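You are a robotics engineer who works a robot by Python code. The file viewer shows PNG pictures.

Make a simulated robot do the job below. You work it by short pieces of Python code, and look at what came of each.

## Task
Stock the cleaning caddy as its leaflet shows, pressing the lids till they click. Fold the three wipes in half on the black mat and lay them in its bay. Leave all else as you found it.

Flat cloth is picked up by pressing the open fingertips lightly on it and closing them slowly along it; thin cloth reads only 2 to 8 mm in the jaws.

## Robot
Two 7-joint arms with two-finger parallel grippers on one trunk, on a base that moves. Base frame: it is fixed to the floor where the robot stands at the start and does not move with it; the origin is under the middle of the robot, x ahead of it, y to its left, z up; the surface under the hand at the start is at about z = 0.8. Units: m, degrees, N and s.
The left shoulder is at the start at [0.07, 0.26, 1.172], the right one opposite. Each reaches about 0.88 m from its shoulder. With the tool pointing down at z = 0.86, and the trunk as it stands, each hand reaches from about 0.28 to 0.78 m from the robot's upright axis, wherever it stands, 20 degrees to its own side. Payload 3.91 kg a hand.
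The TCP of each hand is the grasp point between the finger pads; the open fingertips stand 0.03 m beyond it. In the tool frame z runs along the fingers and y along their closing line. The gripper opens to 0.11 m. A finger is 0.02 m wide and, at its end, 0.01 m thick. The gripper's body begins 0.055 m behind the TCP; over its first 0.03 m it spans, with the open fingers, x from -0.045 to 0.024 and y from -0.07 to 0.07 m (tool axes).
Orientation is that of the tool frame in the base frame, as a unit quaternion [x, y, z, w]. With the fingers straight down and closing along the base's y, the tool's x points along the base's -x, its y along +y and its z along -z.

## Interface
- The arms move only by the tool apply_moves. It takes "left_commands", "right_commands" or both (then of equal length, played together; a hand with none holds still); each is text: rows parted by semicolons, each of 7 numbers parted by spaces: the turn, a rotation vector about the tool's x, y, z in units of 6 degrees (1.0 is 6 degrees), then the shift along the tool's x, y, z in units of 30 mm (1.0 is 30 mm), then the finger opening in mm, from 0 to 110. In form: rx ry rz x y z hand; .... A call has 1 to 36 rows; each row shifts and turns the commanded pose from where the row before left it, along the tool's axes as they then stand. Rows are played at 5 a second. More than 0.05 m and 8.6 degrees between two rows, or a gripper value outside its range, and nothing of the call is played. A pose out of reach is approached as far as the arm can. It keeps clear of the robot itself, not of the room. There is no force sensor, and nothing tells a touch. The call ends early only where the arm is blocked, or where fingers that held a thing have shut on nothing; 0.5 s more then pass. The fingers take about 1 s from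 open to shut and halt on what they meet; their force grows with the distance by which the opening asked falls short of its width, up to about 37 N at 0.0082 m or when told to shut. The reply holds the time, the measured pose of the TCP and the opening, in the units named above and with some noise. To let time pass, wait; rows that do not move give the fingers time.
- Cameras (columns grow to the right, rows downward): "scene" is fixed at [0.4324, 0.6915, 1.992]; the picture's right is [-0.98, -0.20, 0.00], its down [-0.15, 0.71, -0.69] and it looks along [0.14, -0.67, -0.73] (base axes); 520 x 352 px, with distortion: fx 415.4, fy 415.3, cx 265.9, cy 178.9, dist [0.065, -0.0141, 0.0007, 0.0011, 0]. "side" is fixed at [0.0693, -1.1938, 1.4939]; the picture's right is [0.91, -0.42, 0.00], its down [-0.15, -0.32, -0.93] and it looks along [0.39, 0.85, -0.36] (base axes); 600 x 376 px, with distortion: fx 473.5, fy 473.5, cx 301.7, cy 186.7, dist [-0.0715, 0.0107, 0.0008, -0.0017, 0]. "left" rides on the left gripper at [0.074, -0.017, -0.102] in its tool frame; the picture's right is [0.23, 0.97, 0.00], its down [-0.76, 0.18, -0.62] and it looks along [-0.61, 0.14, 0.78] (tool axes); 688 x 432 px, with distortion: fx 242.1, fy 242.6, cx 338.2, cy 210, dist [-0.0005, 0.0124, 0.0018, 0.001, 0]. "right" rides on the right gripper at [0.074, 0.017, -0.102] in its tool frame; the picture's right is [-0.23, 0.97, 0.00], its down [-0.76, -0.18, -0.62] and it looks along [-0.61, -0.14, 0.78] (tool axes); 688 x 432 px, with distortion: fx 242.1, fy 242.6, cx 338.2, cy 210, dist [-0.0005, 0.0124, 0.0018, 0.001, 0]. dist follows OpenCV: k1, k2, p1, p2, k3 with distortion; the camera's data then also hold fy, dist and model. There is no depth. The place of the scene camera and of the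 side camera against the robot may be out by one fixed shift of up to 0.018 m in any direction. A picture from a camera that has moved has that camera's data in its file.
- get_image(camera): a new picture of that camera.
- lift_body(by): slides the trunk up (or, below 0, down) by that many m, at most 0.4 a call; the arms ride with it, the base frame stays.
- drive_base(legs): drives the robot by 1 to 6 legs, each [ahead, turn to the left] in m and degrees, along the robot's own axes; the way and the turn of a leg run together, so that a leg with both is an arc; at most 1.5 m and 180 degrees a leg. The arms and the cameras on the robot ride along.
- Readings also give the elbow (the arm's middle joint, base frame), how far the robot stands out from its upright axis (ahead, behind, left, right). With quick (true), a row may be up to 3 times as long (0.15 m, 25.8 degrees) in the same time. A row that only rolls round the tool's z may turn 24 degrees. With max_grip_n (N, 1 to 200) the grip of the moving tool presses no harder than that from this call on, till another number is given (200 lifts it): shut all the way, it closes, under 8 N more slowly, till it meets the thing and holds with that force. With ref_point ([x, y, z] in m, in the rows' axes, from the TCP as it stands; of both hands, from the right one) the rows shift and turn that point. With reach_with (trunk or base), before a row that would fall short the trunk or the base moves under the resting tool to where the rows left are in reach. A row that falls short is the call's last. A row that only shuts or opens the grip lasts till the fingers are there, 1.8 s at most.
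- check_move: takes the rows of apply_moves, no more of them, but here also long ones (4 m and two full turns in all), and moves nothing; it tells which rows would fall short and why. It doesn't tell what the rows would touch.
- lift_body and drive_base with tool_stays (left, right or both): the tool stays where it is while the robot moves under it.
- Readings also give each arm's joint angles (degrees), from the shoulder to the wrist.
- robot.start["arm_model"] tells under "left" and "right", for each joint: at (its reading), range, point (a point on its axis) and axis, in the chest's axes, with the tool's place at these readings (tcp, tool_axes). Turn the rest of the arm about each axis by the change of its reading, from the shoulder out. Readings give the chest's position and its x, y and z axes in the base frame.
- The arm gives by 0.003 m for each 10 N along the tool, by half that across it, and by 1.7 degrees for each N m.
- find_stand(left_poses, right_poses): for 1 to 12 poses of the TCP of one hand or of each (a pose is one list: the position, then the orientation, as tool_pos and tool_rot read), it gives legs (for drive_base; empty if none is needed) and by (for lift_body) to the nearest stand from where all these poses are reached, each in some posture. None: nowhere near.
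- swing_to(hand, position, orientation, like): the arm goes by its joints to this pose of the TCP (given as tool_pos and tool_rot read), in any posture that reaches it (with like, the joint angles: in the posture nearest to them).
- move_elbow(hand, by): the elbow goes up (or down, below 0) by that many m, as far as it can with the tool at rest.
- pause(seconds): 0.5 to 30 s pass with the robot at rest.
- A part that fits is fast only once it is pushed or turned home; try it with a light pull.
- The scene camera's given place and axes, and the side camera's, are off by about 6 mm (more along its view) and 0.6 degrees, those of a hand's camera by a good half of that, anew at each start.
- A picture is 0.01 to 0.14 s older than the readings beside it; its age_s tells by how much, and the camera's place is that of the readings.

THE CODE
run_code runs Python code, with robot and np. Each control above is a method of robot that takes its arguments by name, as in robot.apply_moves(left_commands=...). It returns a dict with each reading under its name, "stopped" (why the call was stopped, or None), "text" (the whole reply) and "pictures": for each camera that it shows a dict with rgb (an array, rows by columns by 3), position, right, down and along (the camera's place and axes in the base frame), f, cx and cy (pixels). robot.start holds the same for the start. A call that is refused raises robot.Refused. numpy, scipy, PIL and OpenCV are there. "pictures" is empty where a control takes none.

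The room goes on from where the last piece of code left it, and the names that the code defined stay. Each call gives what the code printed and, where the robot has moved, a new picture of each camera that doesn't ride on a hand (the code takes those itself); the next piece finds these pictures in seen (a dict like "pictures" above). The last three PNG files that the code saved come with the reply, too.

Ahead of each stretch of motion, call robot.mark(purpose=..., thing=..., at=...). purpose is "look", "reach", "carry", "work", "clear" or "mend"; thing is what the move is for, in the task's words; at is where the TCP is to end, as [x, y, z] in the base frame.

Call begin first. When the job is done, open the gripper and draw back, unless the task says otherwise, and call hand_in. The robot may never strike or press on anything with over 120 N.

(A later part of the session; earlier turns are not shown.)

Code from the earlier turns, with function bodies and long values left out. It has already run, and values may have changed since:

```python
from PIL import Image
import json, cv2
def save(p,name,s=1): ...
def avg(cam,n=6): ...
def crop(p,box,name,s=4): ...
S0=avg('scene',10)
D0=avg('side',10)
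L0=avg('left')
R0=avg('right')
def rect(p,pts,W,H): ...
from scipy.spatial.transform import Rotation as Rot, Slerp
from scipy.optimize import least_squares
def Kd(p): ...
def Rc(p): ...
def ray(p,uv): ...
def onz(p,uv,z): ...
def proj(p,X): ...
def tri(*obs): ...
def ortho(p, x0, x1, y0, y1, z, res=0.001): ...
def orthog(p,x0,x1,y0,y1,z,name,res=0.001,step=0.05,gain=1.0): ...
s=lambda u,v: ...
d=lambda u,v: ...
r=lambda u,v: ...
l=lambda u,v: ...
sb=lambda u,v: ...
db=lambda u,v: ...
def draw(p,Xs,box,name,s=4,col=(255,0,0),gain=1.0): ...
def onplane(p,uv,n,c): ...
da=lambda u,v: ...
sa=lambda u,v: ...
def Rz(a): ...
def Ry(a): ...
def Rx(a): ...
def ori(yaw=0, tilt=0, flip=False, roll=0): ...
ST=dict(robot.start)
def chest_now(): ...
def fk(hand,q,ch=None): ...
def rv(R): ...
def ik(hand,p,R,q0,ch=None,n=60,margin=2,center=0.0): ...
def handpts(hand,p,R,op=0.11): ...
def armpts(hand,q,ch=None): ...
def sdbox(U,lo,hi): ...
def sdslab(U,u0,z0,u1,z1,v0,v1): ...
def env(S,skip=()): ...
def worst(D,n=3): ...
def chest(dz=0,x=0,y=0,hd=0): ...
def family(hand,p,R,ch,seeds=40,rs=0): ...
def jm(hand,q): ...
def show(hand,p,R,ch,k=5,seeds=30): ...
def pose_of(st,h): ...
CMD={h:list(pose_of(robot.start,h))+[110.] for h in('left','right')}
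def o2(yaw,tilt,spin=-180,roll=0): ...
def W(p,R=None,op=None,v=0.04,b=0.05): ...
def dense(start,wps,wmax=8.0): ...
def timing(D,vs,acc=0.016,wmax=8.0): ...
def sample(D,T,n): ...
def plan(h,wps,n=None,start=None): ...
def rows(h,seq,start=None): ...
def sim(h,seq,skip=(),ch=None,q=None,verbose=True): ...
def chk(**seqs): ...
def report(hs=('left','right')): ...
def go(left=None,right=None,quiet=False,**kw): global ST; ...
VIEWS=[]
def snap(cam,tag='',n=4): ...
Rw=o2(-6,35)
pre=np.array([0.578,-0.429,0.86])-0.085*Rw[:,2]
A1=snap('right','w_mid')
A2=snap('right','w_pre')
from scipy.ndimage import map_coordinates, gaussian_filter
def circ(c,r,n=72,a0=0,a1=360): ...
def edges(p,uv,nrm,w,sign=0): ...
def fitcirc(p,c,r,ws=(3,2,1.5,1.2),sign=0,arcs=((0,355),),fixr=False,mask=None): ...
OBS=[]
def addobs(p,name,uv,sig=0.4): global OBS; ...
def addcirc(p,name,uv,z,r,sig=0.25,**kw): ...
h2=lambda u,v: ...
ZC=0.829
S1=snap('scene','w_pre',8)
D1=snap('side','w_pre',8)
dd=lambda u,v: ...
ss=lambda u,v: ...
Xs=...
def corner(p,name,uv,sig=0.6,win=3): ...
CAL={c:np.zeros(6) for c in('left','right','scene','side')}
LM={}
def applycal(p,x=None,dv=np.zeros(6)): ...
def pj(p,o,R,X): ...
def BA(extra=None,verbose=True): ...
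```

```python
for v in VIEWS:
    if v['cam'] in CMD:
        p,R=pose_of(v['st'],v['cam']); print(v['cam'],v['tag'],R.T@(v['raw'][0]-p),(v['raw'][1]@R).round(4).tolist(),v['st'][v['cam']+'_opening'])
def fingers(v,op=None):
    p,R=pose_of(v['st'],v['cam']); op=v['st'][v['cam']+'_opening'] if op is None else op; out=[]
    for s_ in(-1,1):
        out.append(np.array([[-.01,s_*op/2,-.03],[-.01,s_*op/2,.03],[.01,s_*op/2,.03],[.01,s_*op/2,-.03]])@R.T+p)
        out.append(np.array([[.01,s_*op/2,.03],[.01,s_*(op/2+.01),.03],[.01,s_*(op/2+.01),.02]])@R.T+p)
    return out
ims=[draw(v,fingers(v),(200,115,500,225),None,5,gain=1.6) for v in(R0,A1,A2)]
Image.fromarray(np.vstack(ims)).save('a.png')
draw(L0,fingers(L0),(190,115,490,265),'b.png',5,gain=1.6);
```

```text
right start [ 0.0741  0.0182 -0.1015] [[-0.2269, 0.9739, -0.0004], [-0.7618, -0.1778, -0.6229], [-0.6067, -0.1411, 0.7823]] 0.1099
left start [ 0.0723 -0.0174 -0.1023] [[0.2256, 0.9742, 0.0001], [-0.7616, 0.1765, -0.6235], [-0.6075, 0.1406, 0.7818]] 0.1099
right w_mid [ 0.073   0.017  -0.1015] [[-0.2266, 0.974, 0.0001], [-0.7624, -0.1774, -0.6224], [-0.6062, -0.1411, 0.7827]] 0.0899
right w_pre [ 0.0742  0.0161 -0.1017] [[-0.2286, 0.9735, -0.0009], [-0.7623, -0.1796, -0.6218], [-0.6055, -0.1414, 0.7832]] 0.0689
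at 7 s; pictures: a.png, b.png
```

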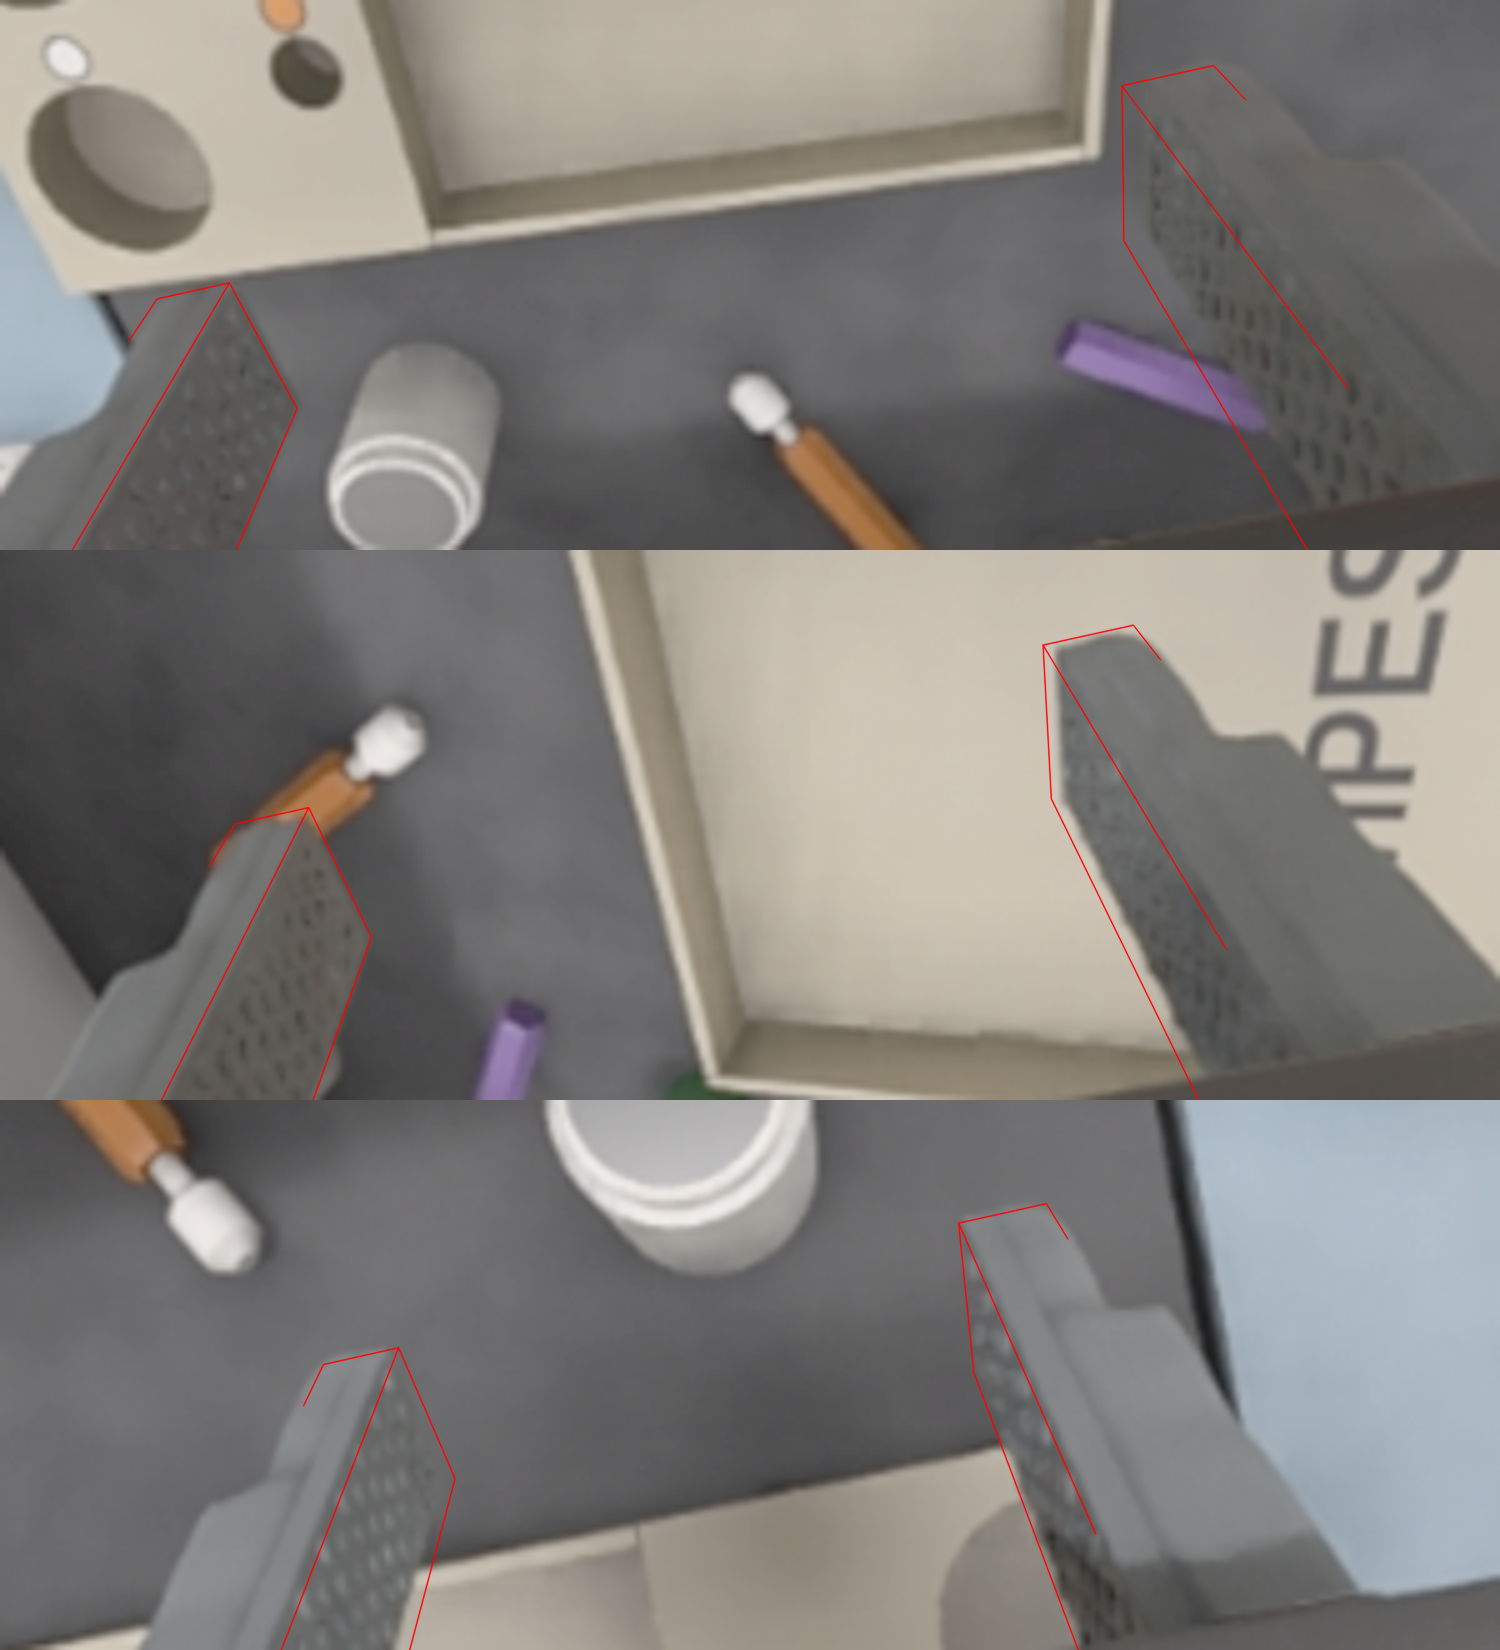

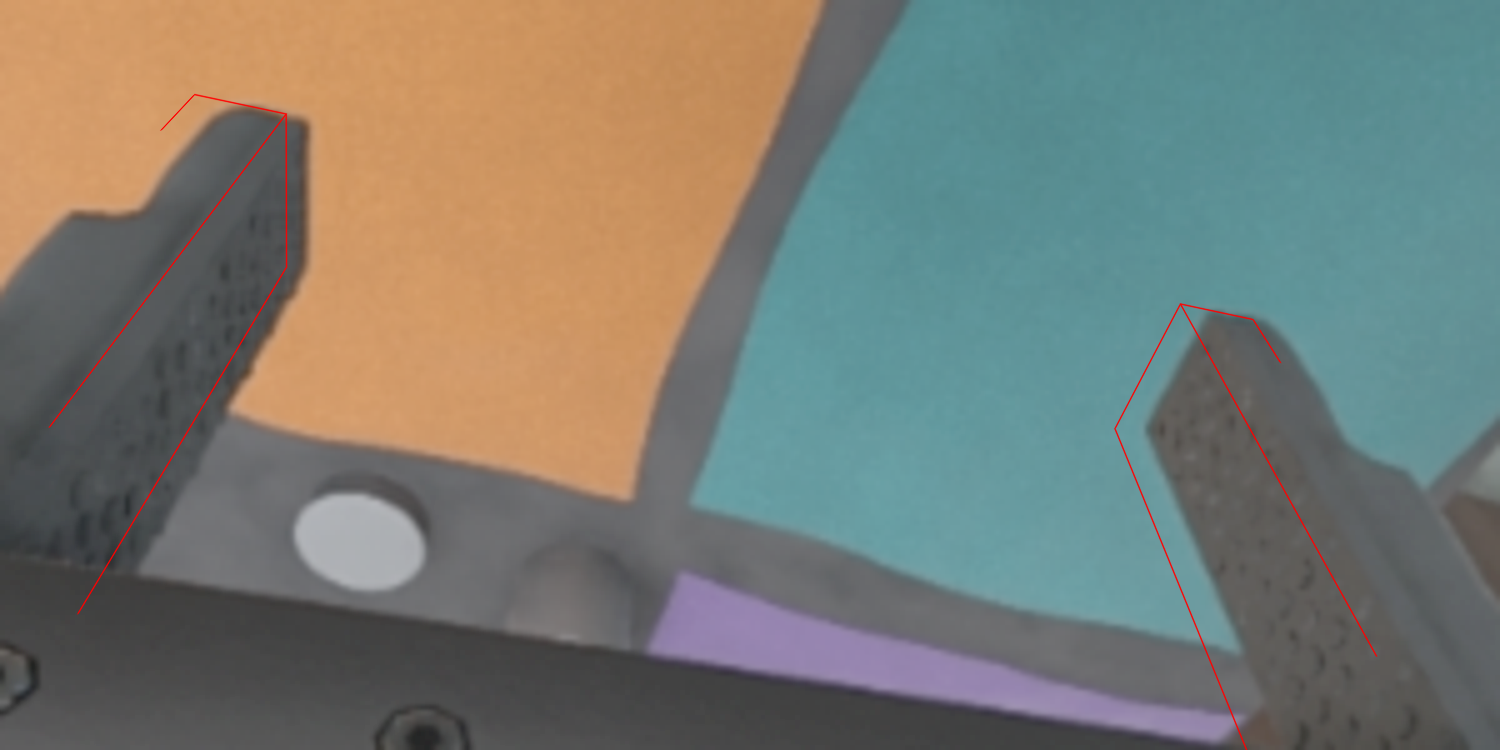

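```python
def orth(M):
    u,s_,vt=np.linalg.svd(np.array(M,float)); return u@vt
MOUNT={'right':(np.array([0.074,0.017,-0.1018]),orth([[-0.2267,0.974,0],[-0.7622,-0.1774,-0.6226],[-0.6064,-0.1411,0.7825]])),
       'left':(np.array([0.074,-0.017,-0.1018]),orth([[0.2267,0.974,0],[-0.7622,0.1774,-0.6226],[-0.6064,0.1411,0.7825]]))}
def setraw(v):
    if v['cam'] in CMD:
        R=v['raw'][1] if 'raw' in v else Rc(v); m,MR=MOUNT[v['cam']]; Rt=R.T@MR; p=np.array(v['st'][v['cam']+'_tool_pos'])
        v['raw']=(p+Rt@m,R); v['tool']=(p,Rt)
    return applycal(v)
for v in VIEWS: setraw(v)
def snap(cam,tag='',n=4):
    p=avg(cam,n); p['cam']=cam; p['tag']=tag; p['st']=dict(ST)
    if cam in CMD: p['cmd']=[np.copy(x) for x in CMD[cam]]
    VIEWS.append(p); return setraw(p)
def toolview(v,x=None):
    m,MR=MOUNT[v['cam']]; x=CAL[v['cam']] if x is None else x; t=dict(v); R2=Rot.from_rotvec(x[3:]).as_matrix()@MR
    t['position']=m+MR.T@x[:3]; t['right'],t['down'],t['along']=R2; return t
FE=[]
def fing_edges(v,w=3,which=None):
    t=toolview(v); op=v['st'][v['cam']+'_opening']; out=[]
    for s_ in(-1,1):
        y=s_*op/2
        for k,(a,b) in enumerate([([-.007,y,.03],[.007,y,.03]),([-.01,y,.026],[-.01,y,.0]),([.01,y+s_*.002,.03],[.01,y+s_*.006,.03])]):
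            if which and (s_,k) not in which: continue
            a,b=np.array(a),np.array(b); uv=proj(t,np.linspace(a,b,12 if k<2 else 6)); tg=uv[-1]-uv[0]; n=np.array([tg[1],-tg[0]])/np.linalg.norm(tg)
            E,ok=edges(v,uv,np.tile(n,(len(uv),1)),w); off=(E-uv)@n
            if ok.sum()>=4:
                med=np.median(off[ok]); ok&=np.abs(off-med)<0.8
            print(v['cam'],v['tag'],s_,k,ok.sum(),off[ok].round(1))
            if ok.sum()>=(7 if k<2 else 4): out.append((v,a,b,E[ok]))
    return out
CAL['left'][:3]+=np.array([-0.0025,0,0])
for v in(R0,A1,A2,L0): FE+=fing_edges(v,4 if v is R0 else 3.5)
def fe_res(C,det=False):
    r_=[]
    for v,a,b,E in FE:
        t=toolview(v,C[v['cam']]); uv=pj(t,t['position'],np.array([t['right'],t['down'],t['along']]),np.array([a,b])); tg=uv[1]-uv[0]; n=np.array([tg[1],-tg[0]])/np.linalg.norm(tg)
        r_.append(np.mean((E-uv[0])@n))
    r_=np.array(r_)
    if det: return r_
    e=r_/0.5; return np.sign(e)*np.sqrt(2*np.log1p(e*e/2))
BA(fe_res); print([(v['tag'],v['cam'][0],round(float(e),1)) for (v,_,_,_),e in zip(FE,fe_res(CAL,True))])
def fingers(v,op=None):
    p,R=v['tool']; op=v['st'][v['cam']+'_opening'] if op is None else op; out=[]
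    for s_ in(-1,1):
        out.append(np.array([[-.01,s_*op/2,-.03],[-.01,s_*op/2,.03],[.01,s_*op/2,.03],[.01,s_*op/2,-.03]])@R.T+p)
        out.append(np.array([[.01,s_*op/2,.03],[.01,s_*(op/2+.01),.03],[.01,s_*(op/2+.01),.02]])@R.T+p)
    return out
ims=[draw(v,fingers(v),(200,115,500,225),None,5,gain=1.6) for v in(R0,A1,A2)]
Image.fromarray(np.vstack(ims)).save('a.png')
draw(L0,fingers(L0),(190,115,490,265),'b.png',5,gain=1.6);
```

```text
right start -1 0 12 [0.6 0.7 0.9 0.9 1.  0.9 0.8 0.8 0.8 0.9 0.9 1. ]
right start -1 1 11 [-1.  -0.9 -1.1 -1.1 -1.1 -1.  -1.1 -1.2 -1.2 -1.1 -0.9]
right start -1 2 6 [-1.5 -1.7 -1.8 -1.7 -1.7 -1.9]
right start 1 0 7 [-3.  -3.4 -3.2 -3.2 -3.3 -3.5 -3.3]
right start 1 1 8 [2.8 3.  2.8 2.9 2.9 3.4 3.1 3.6]
right start 1 2 5 [0.2 0.1 0.3 0.4 0.7]
right w_mid -1 0 10 [0.5 0.7 0.8 0.6 0.7 0.7 0.8 0.7 0.5 0.7]
right w_mid -1 1 8 [-1.  -0.9 -1.  -0.9 -0.8 -0.9 -1.  -1. ]
right w_mid -1 2 2 [-1.8 -1.3]
right w_mid 1 0 12 [-2.2 -2.2 -2.2 -2.3 -2.3 -2.3 -2.4 -2.5 -2.6 -2.2 -2.2 -2.3]
right w_mid 1 1 11 [2.7 2.8 2.6 2.6 2.9 2.9 2.6 2.9 3.1 3.  2.8]
right w_mid 1 2 6 [0.3 0.2 0.1 0.3 0.4 0.7]
right w_pre -1 0 8 [3.2 3.2 2.4 2.6 2.3 2.7 2.7 2.1]
right w_pre -1 1 8 [-0.9 -1.1 -0.7 -0.6 -0.8 -1.  -1.3 -1.3]
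right w_pre -1 2 6 [ 0.2  0.  -0.   0.3  0.  -0.2]
right w_pre 1 0 5 [-2.2 -2.5 -2.8 -2.5 -2.6]
right w_pre 1 1 10 [3.  2.4 3.  2.6 1.9 2.5 2.6 2.4 1.9 2.7]
right w_pre 1 2 6 [0.5 0.3 0.2 0.4 0.4 0.8]
left start -1 0 12 [-1.3 -1.3 -1.3 -1.3 -1.3 -1.4 -1.3 -1.3 -1.3 -1.3 -1.3 -1.2]
left start -1 1 12 [ 0.3 -0.3 -0.2  0.1  0.1 -0.3 -0.1  0.4 -0.1 -0.1  0.1  0.5]
left start -1 2 6 [-2.1 -2.2 -2.4 -2.4 -2.7 -2.6]
left start 1 0 12 [-2.4 -2.3 -2.  -1.9 -1.9 -2.1 -2.2 -2.3 -2.  -2.  -2.1 -2.2]
left start 1 1 0 []
left start 1 2 6 [2.2 2.4 2.6 2.2 2.4 2.6]
left [-2.9  0.2  0.7] [ 0.05 -0.1  -0.05] sd [0.6 0.6 0.5] [0.19 0.2  0.14]
right [0.9 3.5 2.9] [ 0.24 -0.13 -0.16] sd [0.3 0.3 0.4] [0.11 0.09 0.1 ]
scene [-4.2  3.8 14.7] [-0.34  0.26 -0.62] sd [5.4 5.8 3.9] [0.22 0.2  0.15]
side [10.4  3.  12.1] [-0.2   0.01 -0.31] sd [2.5 2.8 2.9] [0.13 0.12 0.12]
right start 17 rms 0.11 [ 0.5 -0.1 -0.1] [ 0.   -0.06 -0.02] []
right w_mid 8 rms 0.11 [ 0.1 -0.5 -0.3] [-0.05 -0.04 -0.03] []
right w_pre 8 rms 0.15 [-0.1 -0.1 -0.3] [0.   0.06 0.01] []
side w_pre 12 rms 0.06 [0. 0. 0.] [0. 0. 0.] []
scene w_pre 11 rms 0.05 [0. 0. 0.] [0. 0. 0.] []
left start 9 rms 0.25 [0.  0.  0.1] [ 0.   -0.02  0.  ] []
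scene start 9 rms 0.28 [0. 0. 0.] [0. 0. 0.] []
side start 10 rms 0.38 [0. 0. 0.] [0. 0. 0.] []
h_white [ 0.4918 -0.4711  0.8295] [0.6 0.6 1. ]
h_grey [ 0.4273 -0.4651  0.8296] [0.5 0.6 1. ]
h_pink [ 0.3627 -0.4592  0.8296] [0.5 0.6 1. ]
h_orange [ 0.479  -0.4139  0.8295] [0.5 0.4 0.9]
h_purple [ 0.4145 -0.408   0.8296] [0.4 0.4 1. ]
d_white [ 0.4625 -0.4686  0.8296] [0.5 0.6 1. ]
d_grey [ 0.3977 -0.4628  0.8296] [0.5 0.6 1. ]
d_orange [ 0.4633 -0.4125  0.8297] [0.4 0.4 1. ]
d_purple [ 0.3987 -0.4065  0.8297] [0.4 0.4 1. ]
j_white [ 0.5967 -0.4314  0.8554] [0.6 0.5 0.9]
l_grey [ 0.5546 -0.0474  0.8095] [0.8 0.9 0.9]
l_pink [ 0.6465 -0.0409  0.8095] [1.  1.  0.9]
j_pink [ 0.6863 -0.4481  0.8561] [1.2 0.6 1.1]
l_white [ 0.7332 -0.2129  0.8095] [1.  0.8 1. ]
h_green [ 0.2987 -0.4571  0.8296] [0.8 1.  1. ]
h_yellow [ 0.2527 -0.4529  0.8296] [0.8 1.1 1. ]
h_red [ 0.2646 -0.4018  0.8296] [0.9 1.2 1. ]
h_blue [ 0.3193 -0.4069  0.8296] [0.7 1.  1. ]
o_fl [0.5219 0.0444 0.7984] [1.  1.3 1.1]
o_fr [ 0.4946 -0.2036  0.7989] [0.8 0.9 1.4]
cc1 [ 0.5454 -0.2267  0.8296] [0.7 0.8 0.9]
cc2 [ 0.5195 -0.5043  0.8296] [0.9 1.  1. ]
card2 [ 0.5084 -0.6082  0.7972] [0.8 2.8 4. ]
cc3 [ 0.2496 -0.201   0.8295] [1.  1.4 1. ]
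lf [ 0.5827 -0.5357  0.8025] [1.  1.1 2.3]
o_nl [0.2713 0.0748 0.7985] [0.9 1.2 1.5]
t_fr [0.5192 0.066  0.7985] [1.4 1.4 1.4]
t_nr [0.2694 0.0959 0.7979] [1.  1.2 1.5]
t_nl [0.296  0.3412 0.7984] [1.6 3.1 1.6]
p_nr [0.5539 0.0687 0.7981] [1.7 1.5 1.5]
p_fr [0.8015 0.0405 0.7988] [2.1 2.2 1.5]
[('start', 'r', -0.3), ('start', 'r', -0.2), ('start', 'r', -1.3), ('start', 'r', -0.4), ('start', 'r', 0.3), ('start', 'r', -0.1), ('w_mid', 'r', -0.1), ('w_mid', 'r', -0.4), ('w_mid', 'r', 0.2), ('w_mid', 'r', 0.3), ('w_mid', 'r', -0.1), ('w_pre', 'r', 2.2), ('w_pre', 'r', -0.6), ('w_pre', 'r', 0.5), ('w_pre', 'r', 0.4), ('w_pre', 'r', -0.0), ('start', 'l', -0.2), ('start', 'l', -0.1), ('start', 'l', 0.1), ('start', 'l', 0.1), ('start', 'l', 0.1)]
at 7 s; pictures: a.png, b.png
```

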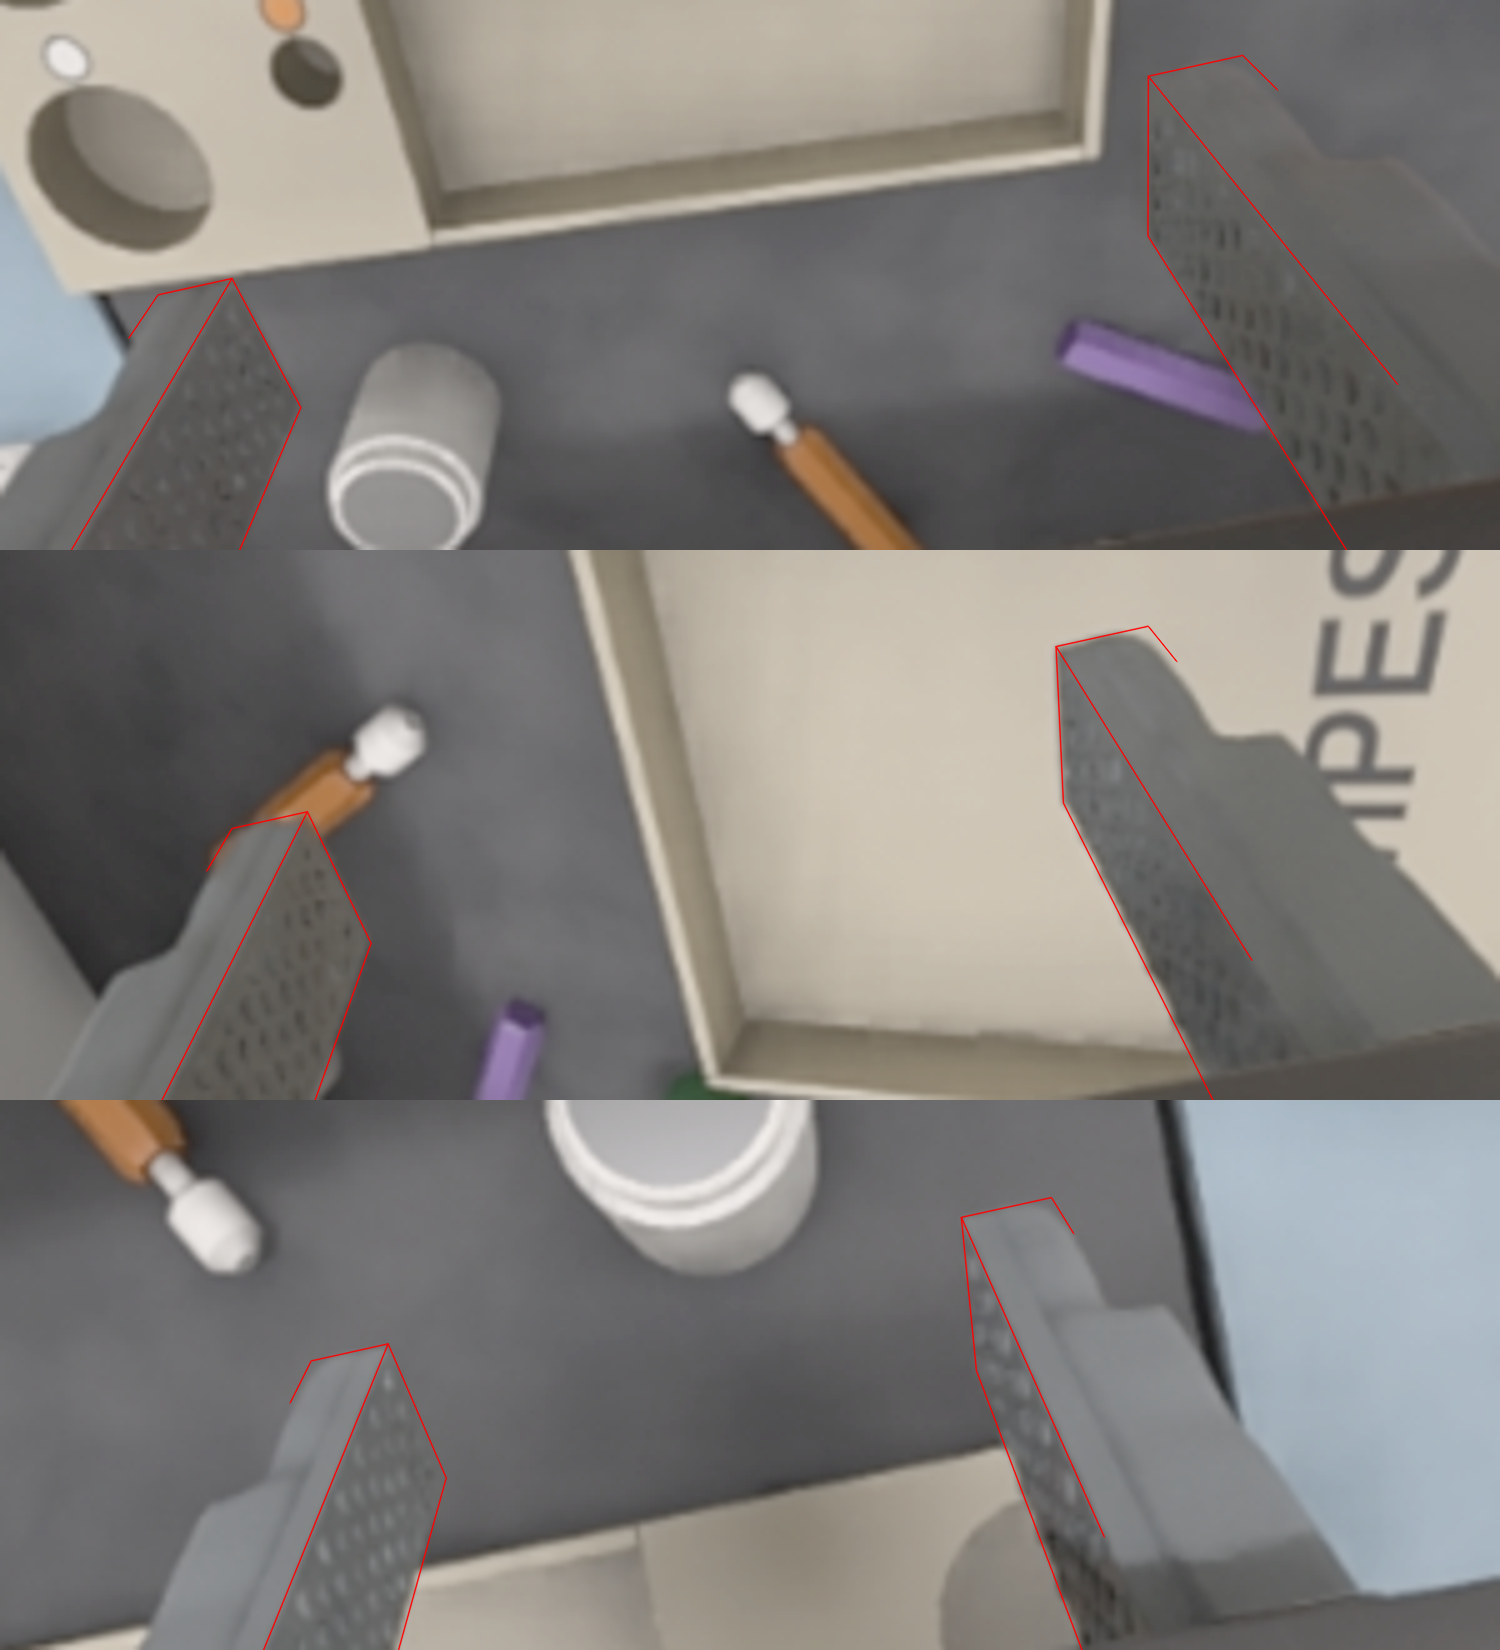

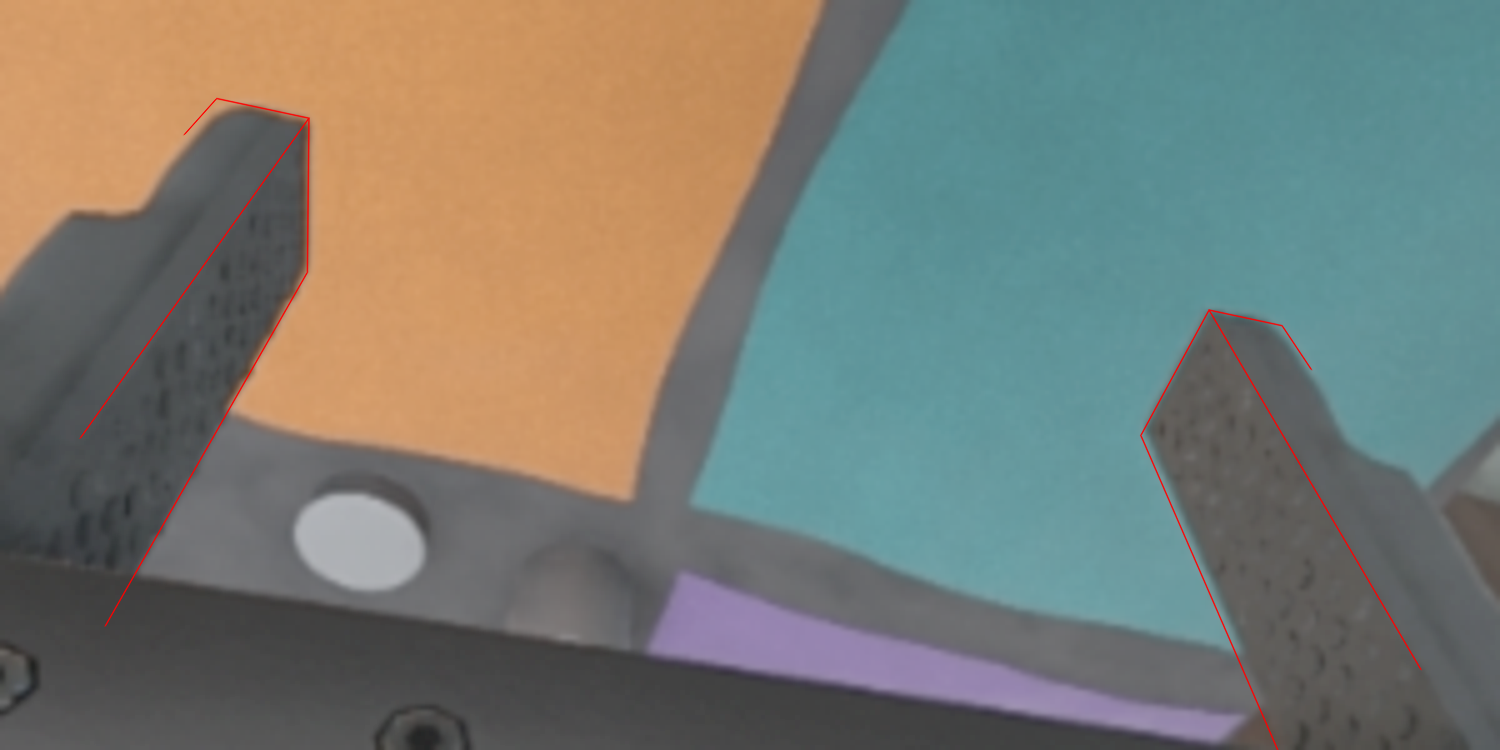

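```python
def fitzr(p,xy,z,r,arcs,sign=0,ws=(3,2,1.5),fixr=False):
    # circle about a known axis: fit height (and radius)
    for w in ws:
        c=np.r_[xy,z]; X=np.vstack([circ(c,r,max(6,int(abs(b-a)/4)),a,b) for a,b in arcs]); uv=proj(p,X)
        rad=(X-c)/r; tg=proj(p,X+1e-4*np.cross([0,0,1],rad))-uv; nrm=np.c_[tg[:,1],-tg[:,0]]; nrm/=np.linalg.norm(nrm,axis=1)[:,None]
        nrm*=np.sign(((proj(p,X+1e-4*rad)-uv)*nrm).sum(1))[:,None]
        E,ok=edges(p,uv,nrm,w,sign)
        f=lambda x:((proj(p,np.r_[xy,x[0]]+(r if fixr else x[1])*rad[ok])-E[ok])*nrm[ok]).sum(1)
        sol=least_squares(f,[z,r],loss='cauchy',f_scale=.3,x_scale=.001); z=sol.x[0]
        if not fixr: r=sol.x[1]
    return z,r,float(np.median(np.abs(sol.fun))),int(ok.sum())
def facing(p,c): v=p['position']-np.array(c); return np.degrees(np.arctan2(v[1],v[0]))
jw=LM['j_white']
for v in(R0,A1,A2,D1):
    a=facing(v,jw); print(v['tag'],v['cam'],'bottom',fitzr(v,jw[:2],0.798,0.0215,[(a-65,a+65)],-1))
for n in('h_white','h_grey','h_pink'):
    a=facing(R0,LM[n])+180; print(n,fitzr(R0,LM[n][:2],0.803,0.0228,[(a-60,a+60)],-1,fixr=True), fitcirc(R0,LM[n],0.0228,sign=1)[:2])
for n in('l_white','l_pink'):
    a=facing(A2,LM[n]); print(n,fitzr(A2,LM[n][:2],0.798,0.0225,[(a-60,a+60)],0,fixr=True), fitcirc(A2,LM[n],0.0225,sign=-1)[:2])
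def cyl(c,prof): return [circ(np.r_[c[:2],z],r) for z,r in prof]
prof=[(0.7975,.021),(0.8455,.021),(0.855,.019)]
ims=[draw(A1,cyl(jw,prof)+cyl(LM['j_pink'],prof),(120,20,290,110),None,8,gain=1.3),draw(D1,cyl(jw,prof)+cyl(LM['j_pink'],prof),(345,290,430,340),None,16,gain=1.3)]
Image.fromarray(np.vstack(ims)).save('a.png')
```

```text
start right bottom (np.float64(0.8021099955717749), np.float64(0.022987460326195825), 0.2568308347571937, 32)
w_mid right bottom (np.float64(0.8000576810498052), np.float64(0.020912495873652393), 0.12454682115128057, 32)
w_pre right bottom (np.float64(0.798754761302859), np.float64(0.021969708557208877), 0.15396797432052178, 32)
w_pre side bottom (np.float64(0.7999285307996874), np.float64(0.022118161482776025), 0.07165760724520616, 32)
h_white (np.float64(0.8053263196054249), 0.0228, 0.17782544683509294, 30) (array([ 0.4916, -0.4719,  0.8295]), np.float64(0.02274817910573459))
h_grey (np.float64(0.8057570555246201), 0.0228, 0.11965260000562779, 30) (array([ 0.4272, -0.4659,  0.8296]), np.float64(0.022813533826690543))
h_pink (np.float64(0.8058377058990103), 0.0228, 0.06712811458075141, 25) (array([ 0.3626, -0.46  ,  0.8296]), np.float64(0.02287803851155565))
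l_white (np.float64(0.7957809673569696), 0.0225, 0.08062348740740366, 30) (array([ 0.7325, -0.2138,  0.8095]), np.float64(0.022755926385660562))
l_pink (np.float64(0.7958690926862999), 0.0225, 0.21787937930911438, 30) (array([ 0.646 , -0.0423,  0.8095]), np.float64(0.022651987673810103))
at 7 s; pictures: a.png
```

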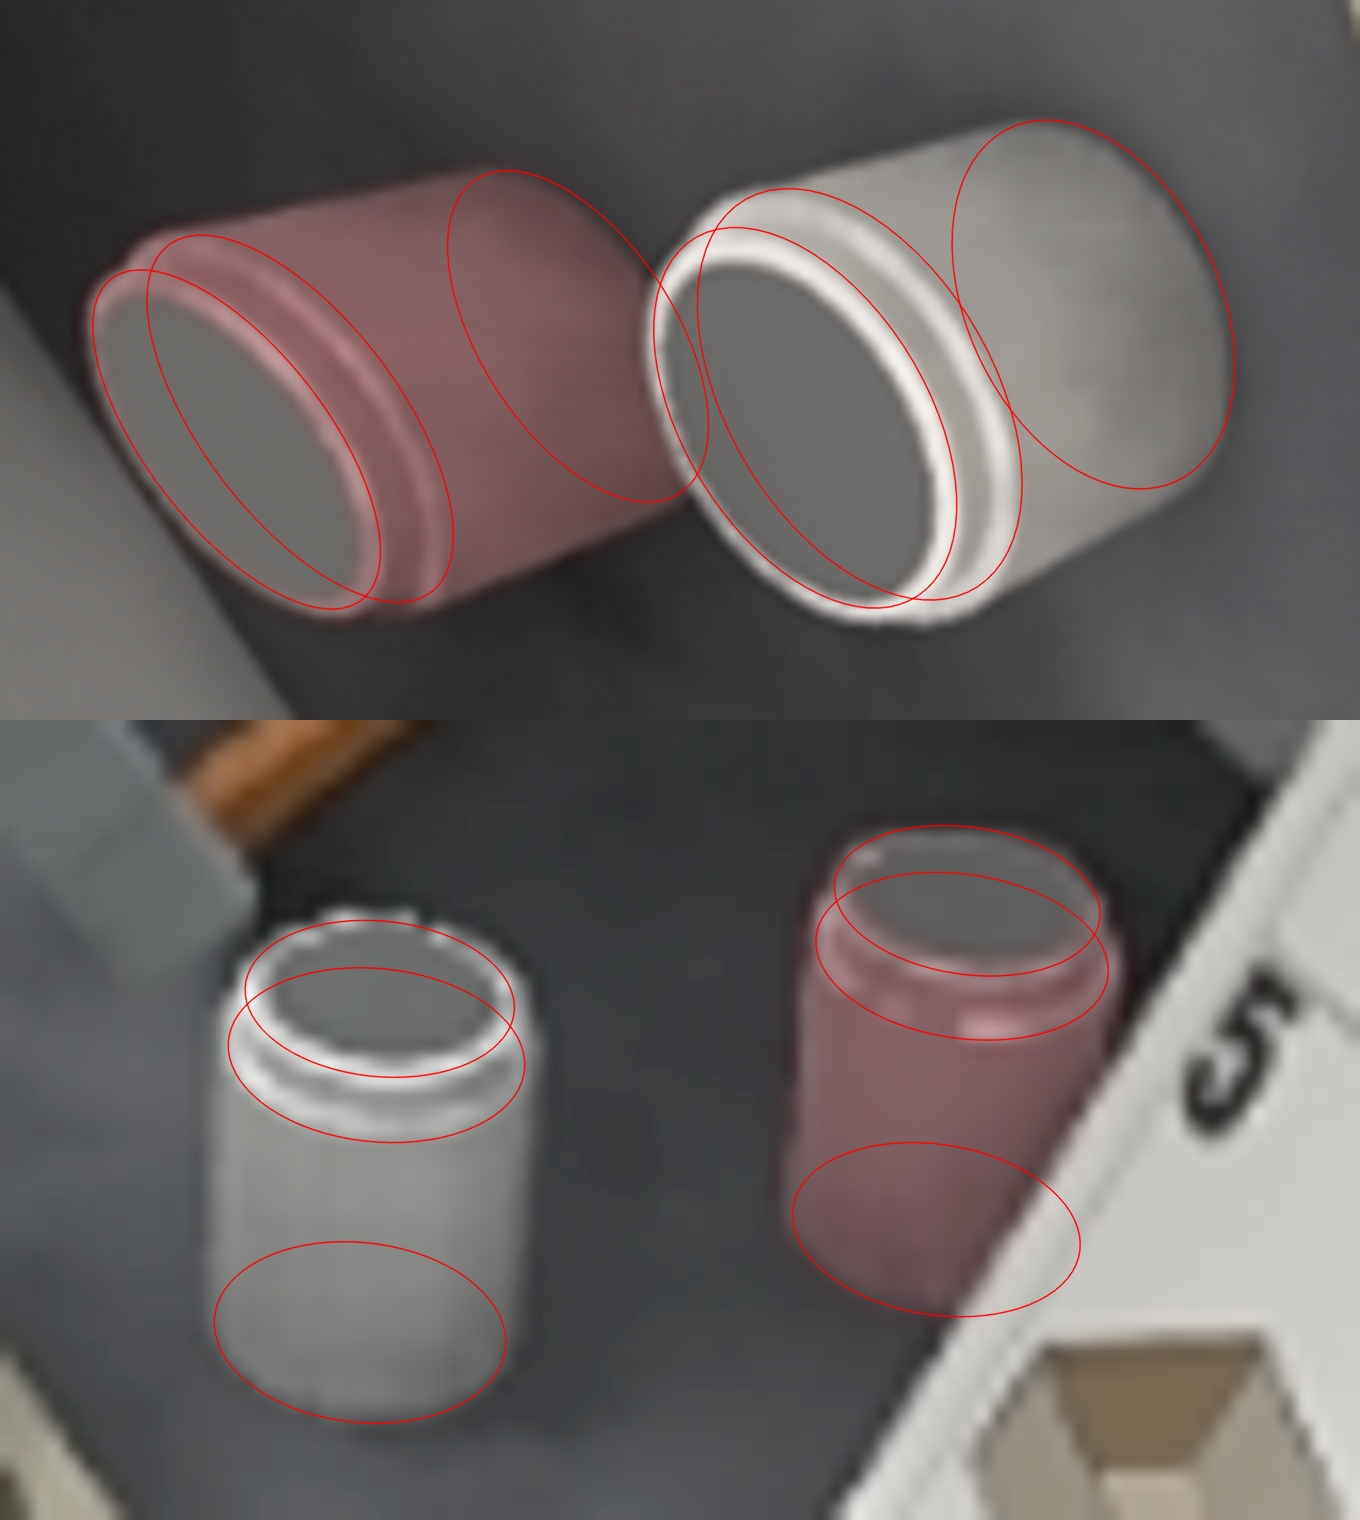

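```python
ZT=0.7975; ZC=0.8296; ZH=0.8056
def hd(yaw): return np.array([np.cos(np.radians(yaw)),np.sin(np.radians(yaw)),0])
def tcp_for(xy,zlow,yaw,tilt,fwd=None):
    t=np.radians(tilt); f=0.03*np.sin(t)-0.01*np.cos(t) if fwd is None else fwd
    return np.r_[xy[:2],zlow+0.03*np.cos(t)+0.01*abs(np.sin(t))]-f*hd(yaw)
def grip(h,op,**kw):
    p,R,_=CMD[h]; return go(**{h:[(p,R,op)]},**kw)
g=tcp_for(LM['j_white'],ZT+0.028,-6,35); print(g)
seq=plan('right',[W(g-0.03*Rw[:,2],Rw,62),W(g,v=0.02)]); sim('right',seq,skip=('whitejar',))
go(right=seq)
A3=snap('right','w_at')
print(fitcirc(A3,LM['j_white'],0.0172,sign=1,ws=(5,3,2,1.5))[:3],LM['j_white'])
save(A3,'a.png',2)
```

```text
[ 0.5877 -0.4305  0.8558]
right 5 rows; q [  99.   58. -124.  105.  -39.  -28.  -46.] ikerr 0.0002 jm 23 arm [('shelf', 53), ('rails', 72), ('leaflet', 81)] hand [('table', 29), ('caddy', 43), ('baywall', 43), ('pinkjar', 46)]
right pos [ 0.5869 -0.4302  0.8554] err mm [-0.8  0.3 -0.4] deg [ 0.02  0.16 -0.13] open 0.0626 q [98.6, 58.2, -123.7, 104.5, -39.0, -28.0, -46.0] armclear [('shelf', 53), ('rails', 71)]
t 8.2 chest [0.0001, -0.0002, 1.1718] base [0.0, 0.0015, -0.0] stopped None
(array([ 0.5965, -0.4319,  0.8554]), np.float64(0.0172564581210999), 0.054606256086745256) [ 0.5967 -0.4314  0.8554]
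at 8 s; pictures: scene, side, a.png
```

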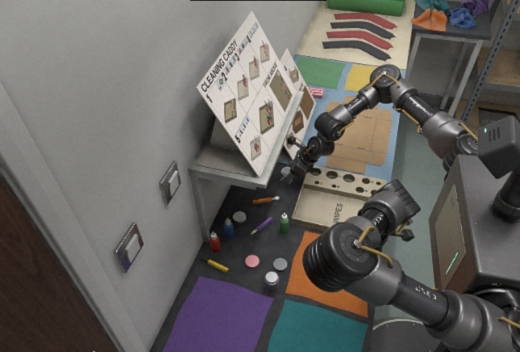

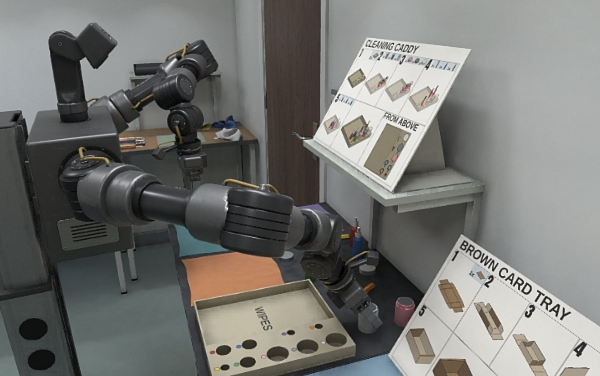

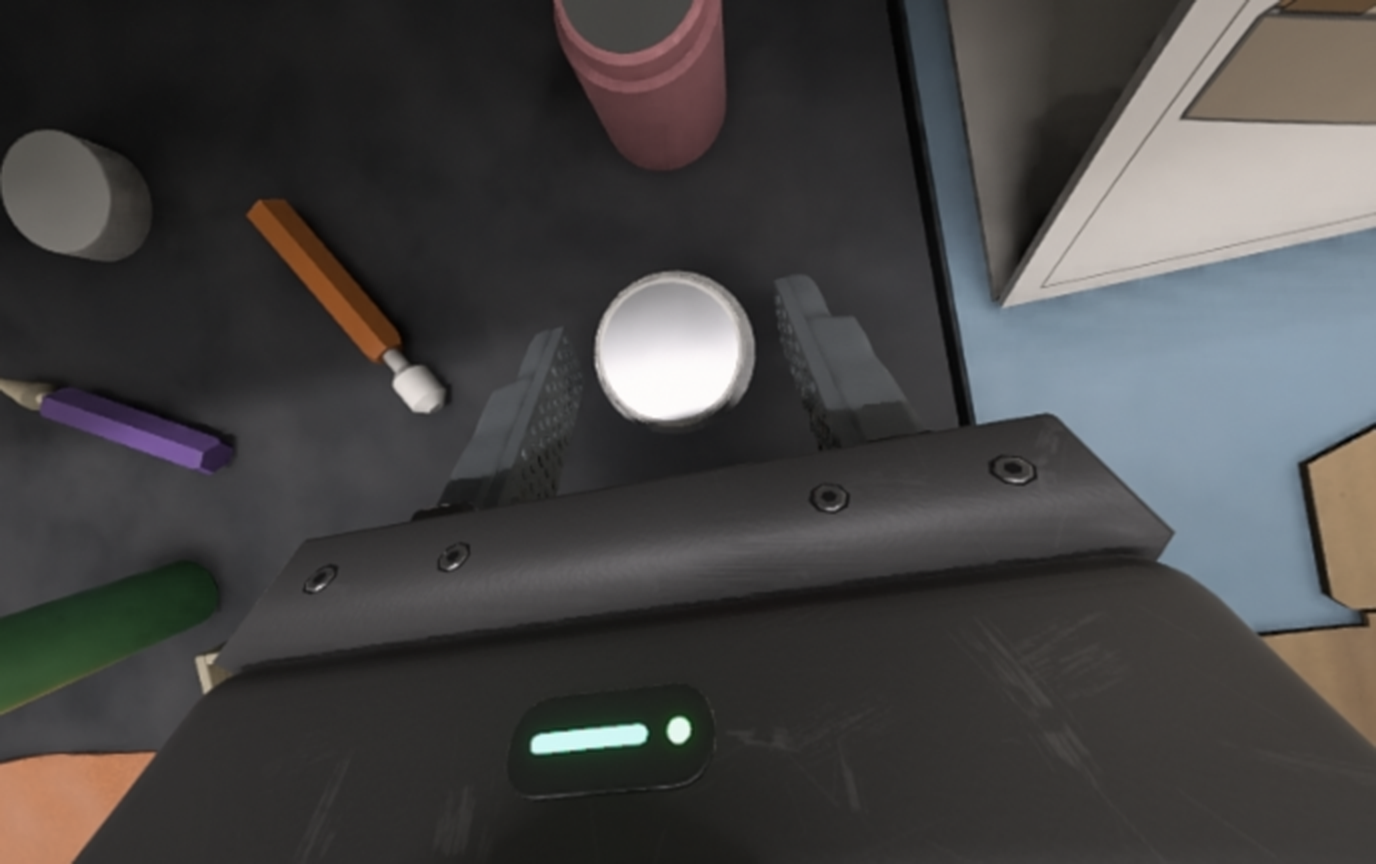

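```python
addcirc(A3,'j_white',proj(A3,LM['j_white']),LM['j_white'][2],0.0172,sign=1,sig=0.4)
addcirc(A3,'l_white',proj(A3,LM['l_white']),LM['l_white'][2],0.0227,sign=-1)
corner(A3,'lf',h2(1002,306)); corner(A3,'card2',h2(1302,465))
grip('right',0,max_grip_n=16)
robot.mark(purpose='carry',thing='white jar',at=list(tcp_for(LM['h_white'],ZH+0.028,-6,35)))
g=CMD['right'][0]; ab=tcp_for(LM['h_white'],ZC+0.028+0.008,-6,35)
seq=plan('right',[W(g+[0,0,0.052],b=0.025),W(ab+[0,0,0.012],b=0.012),W(ab,v=0.015)]); sim('right',seq,skip=('whitejar',))
go(right=seq)
A4=snap('right','w_above'); D2=snap('side','w_above')
save(A4,'a.png',2); crop(D2,(290,270,400,376),'b.png',8)
```

```text
w_at right j_white [ 0.5965 -0.4319  0.8554] r 0.0173 e 0.05 28
w_at right l_white [ 0.7322 -0.2144  0.8095] r 0.0225 e 0.12 62
right pos [ 0.5874 -0.43    0.8558] err mm [-0.3  0.5 -0. ] deg [ 0.13  0.16 -0.09] open 0.0427 q [98.5, 58.2, -123.6, 104.5, -39.1, -27.9, -46.0] armclear [('shelf', 53), ('rails', 71)]
t 9.8 chest [0.0001, -0.0002, 1.1719] base [0.0, 0.0015, -0.0] stopped None
right 7 rows; q [ 108.   77. -125.  123.  -48.  -31.  -49.] ikerr 0.0001 jm 20 arm [('shelf', 40), ('leaflet', 66), ('rails', 66)] hand [('caddy', 36), ('table', 38), ('pinkjar', 44), ('rails', 52)]
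right pos [ 0.4827 -0.4698  0.8957] err mm [-0.1  0.3 -0.2] deg [ 0.02  0.27 -0.13] open 0.0427 q [110.0, 77.2, -125.7, 123.5, -49.1, -30.7, -47.7] armclear [('shelf', 135), ('caddy', 139)]
t 11.7 chest [0.0004, -0.0001, 1.1678] base [0.0, 0.0015, -0.0] stopped None
at 12 s; pictures: scene, side, a.png, b.png
```

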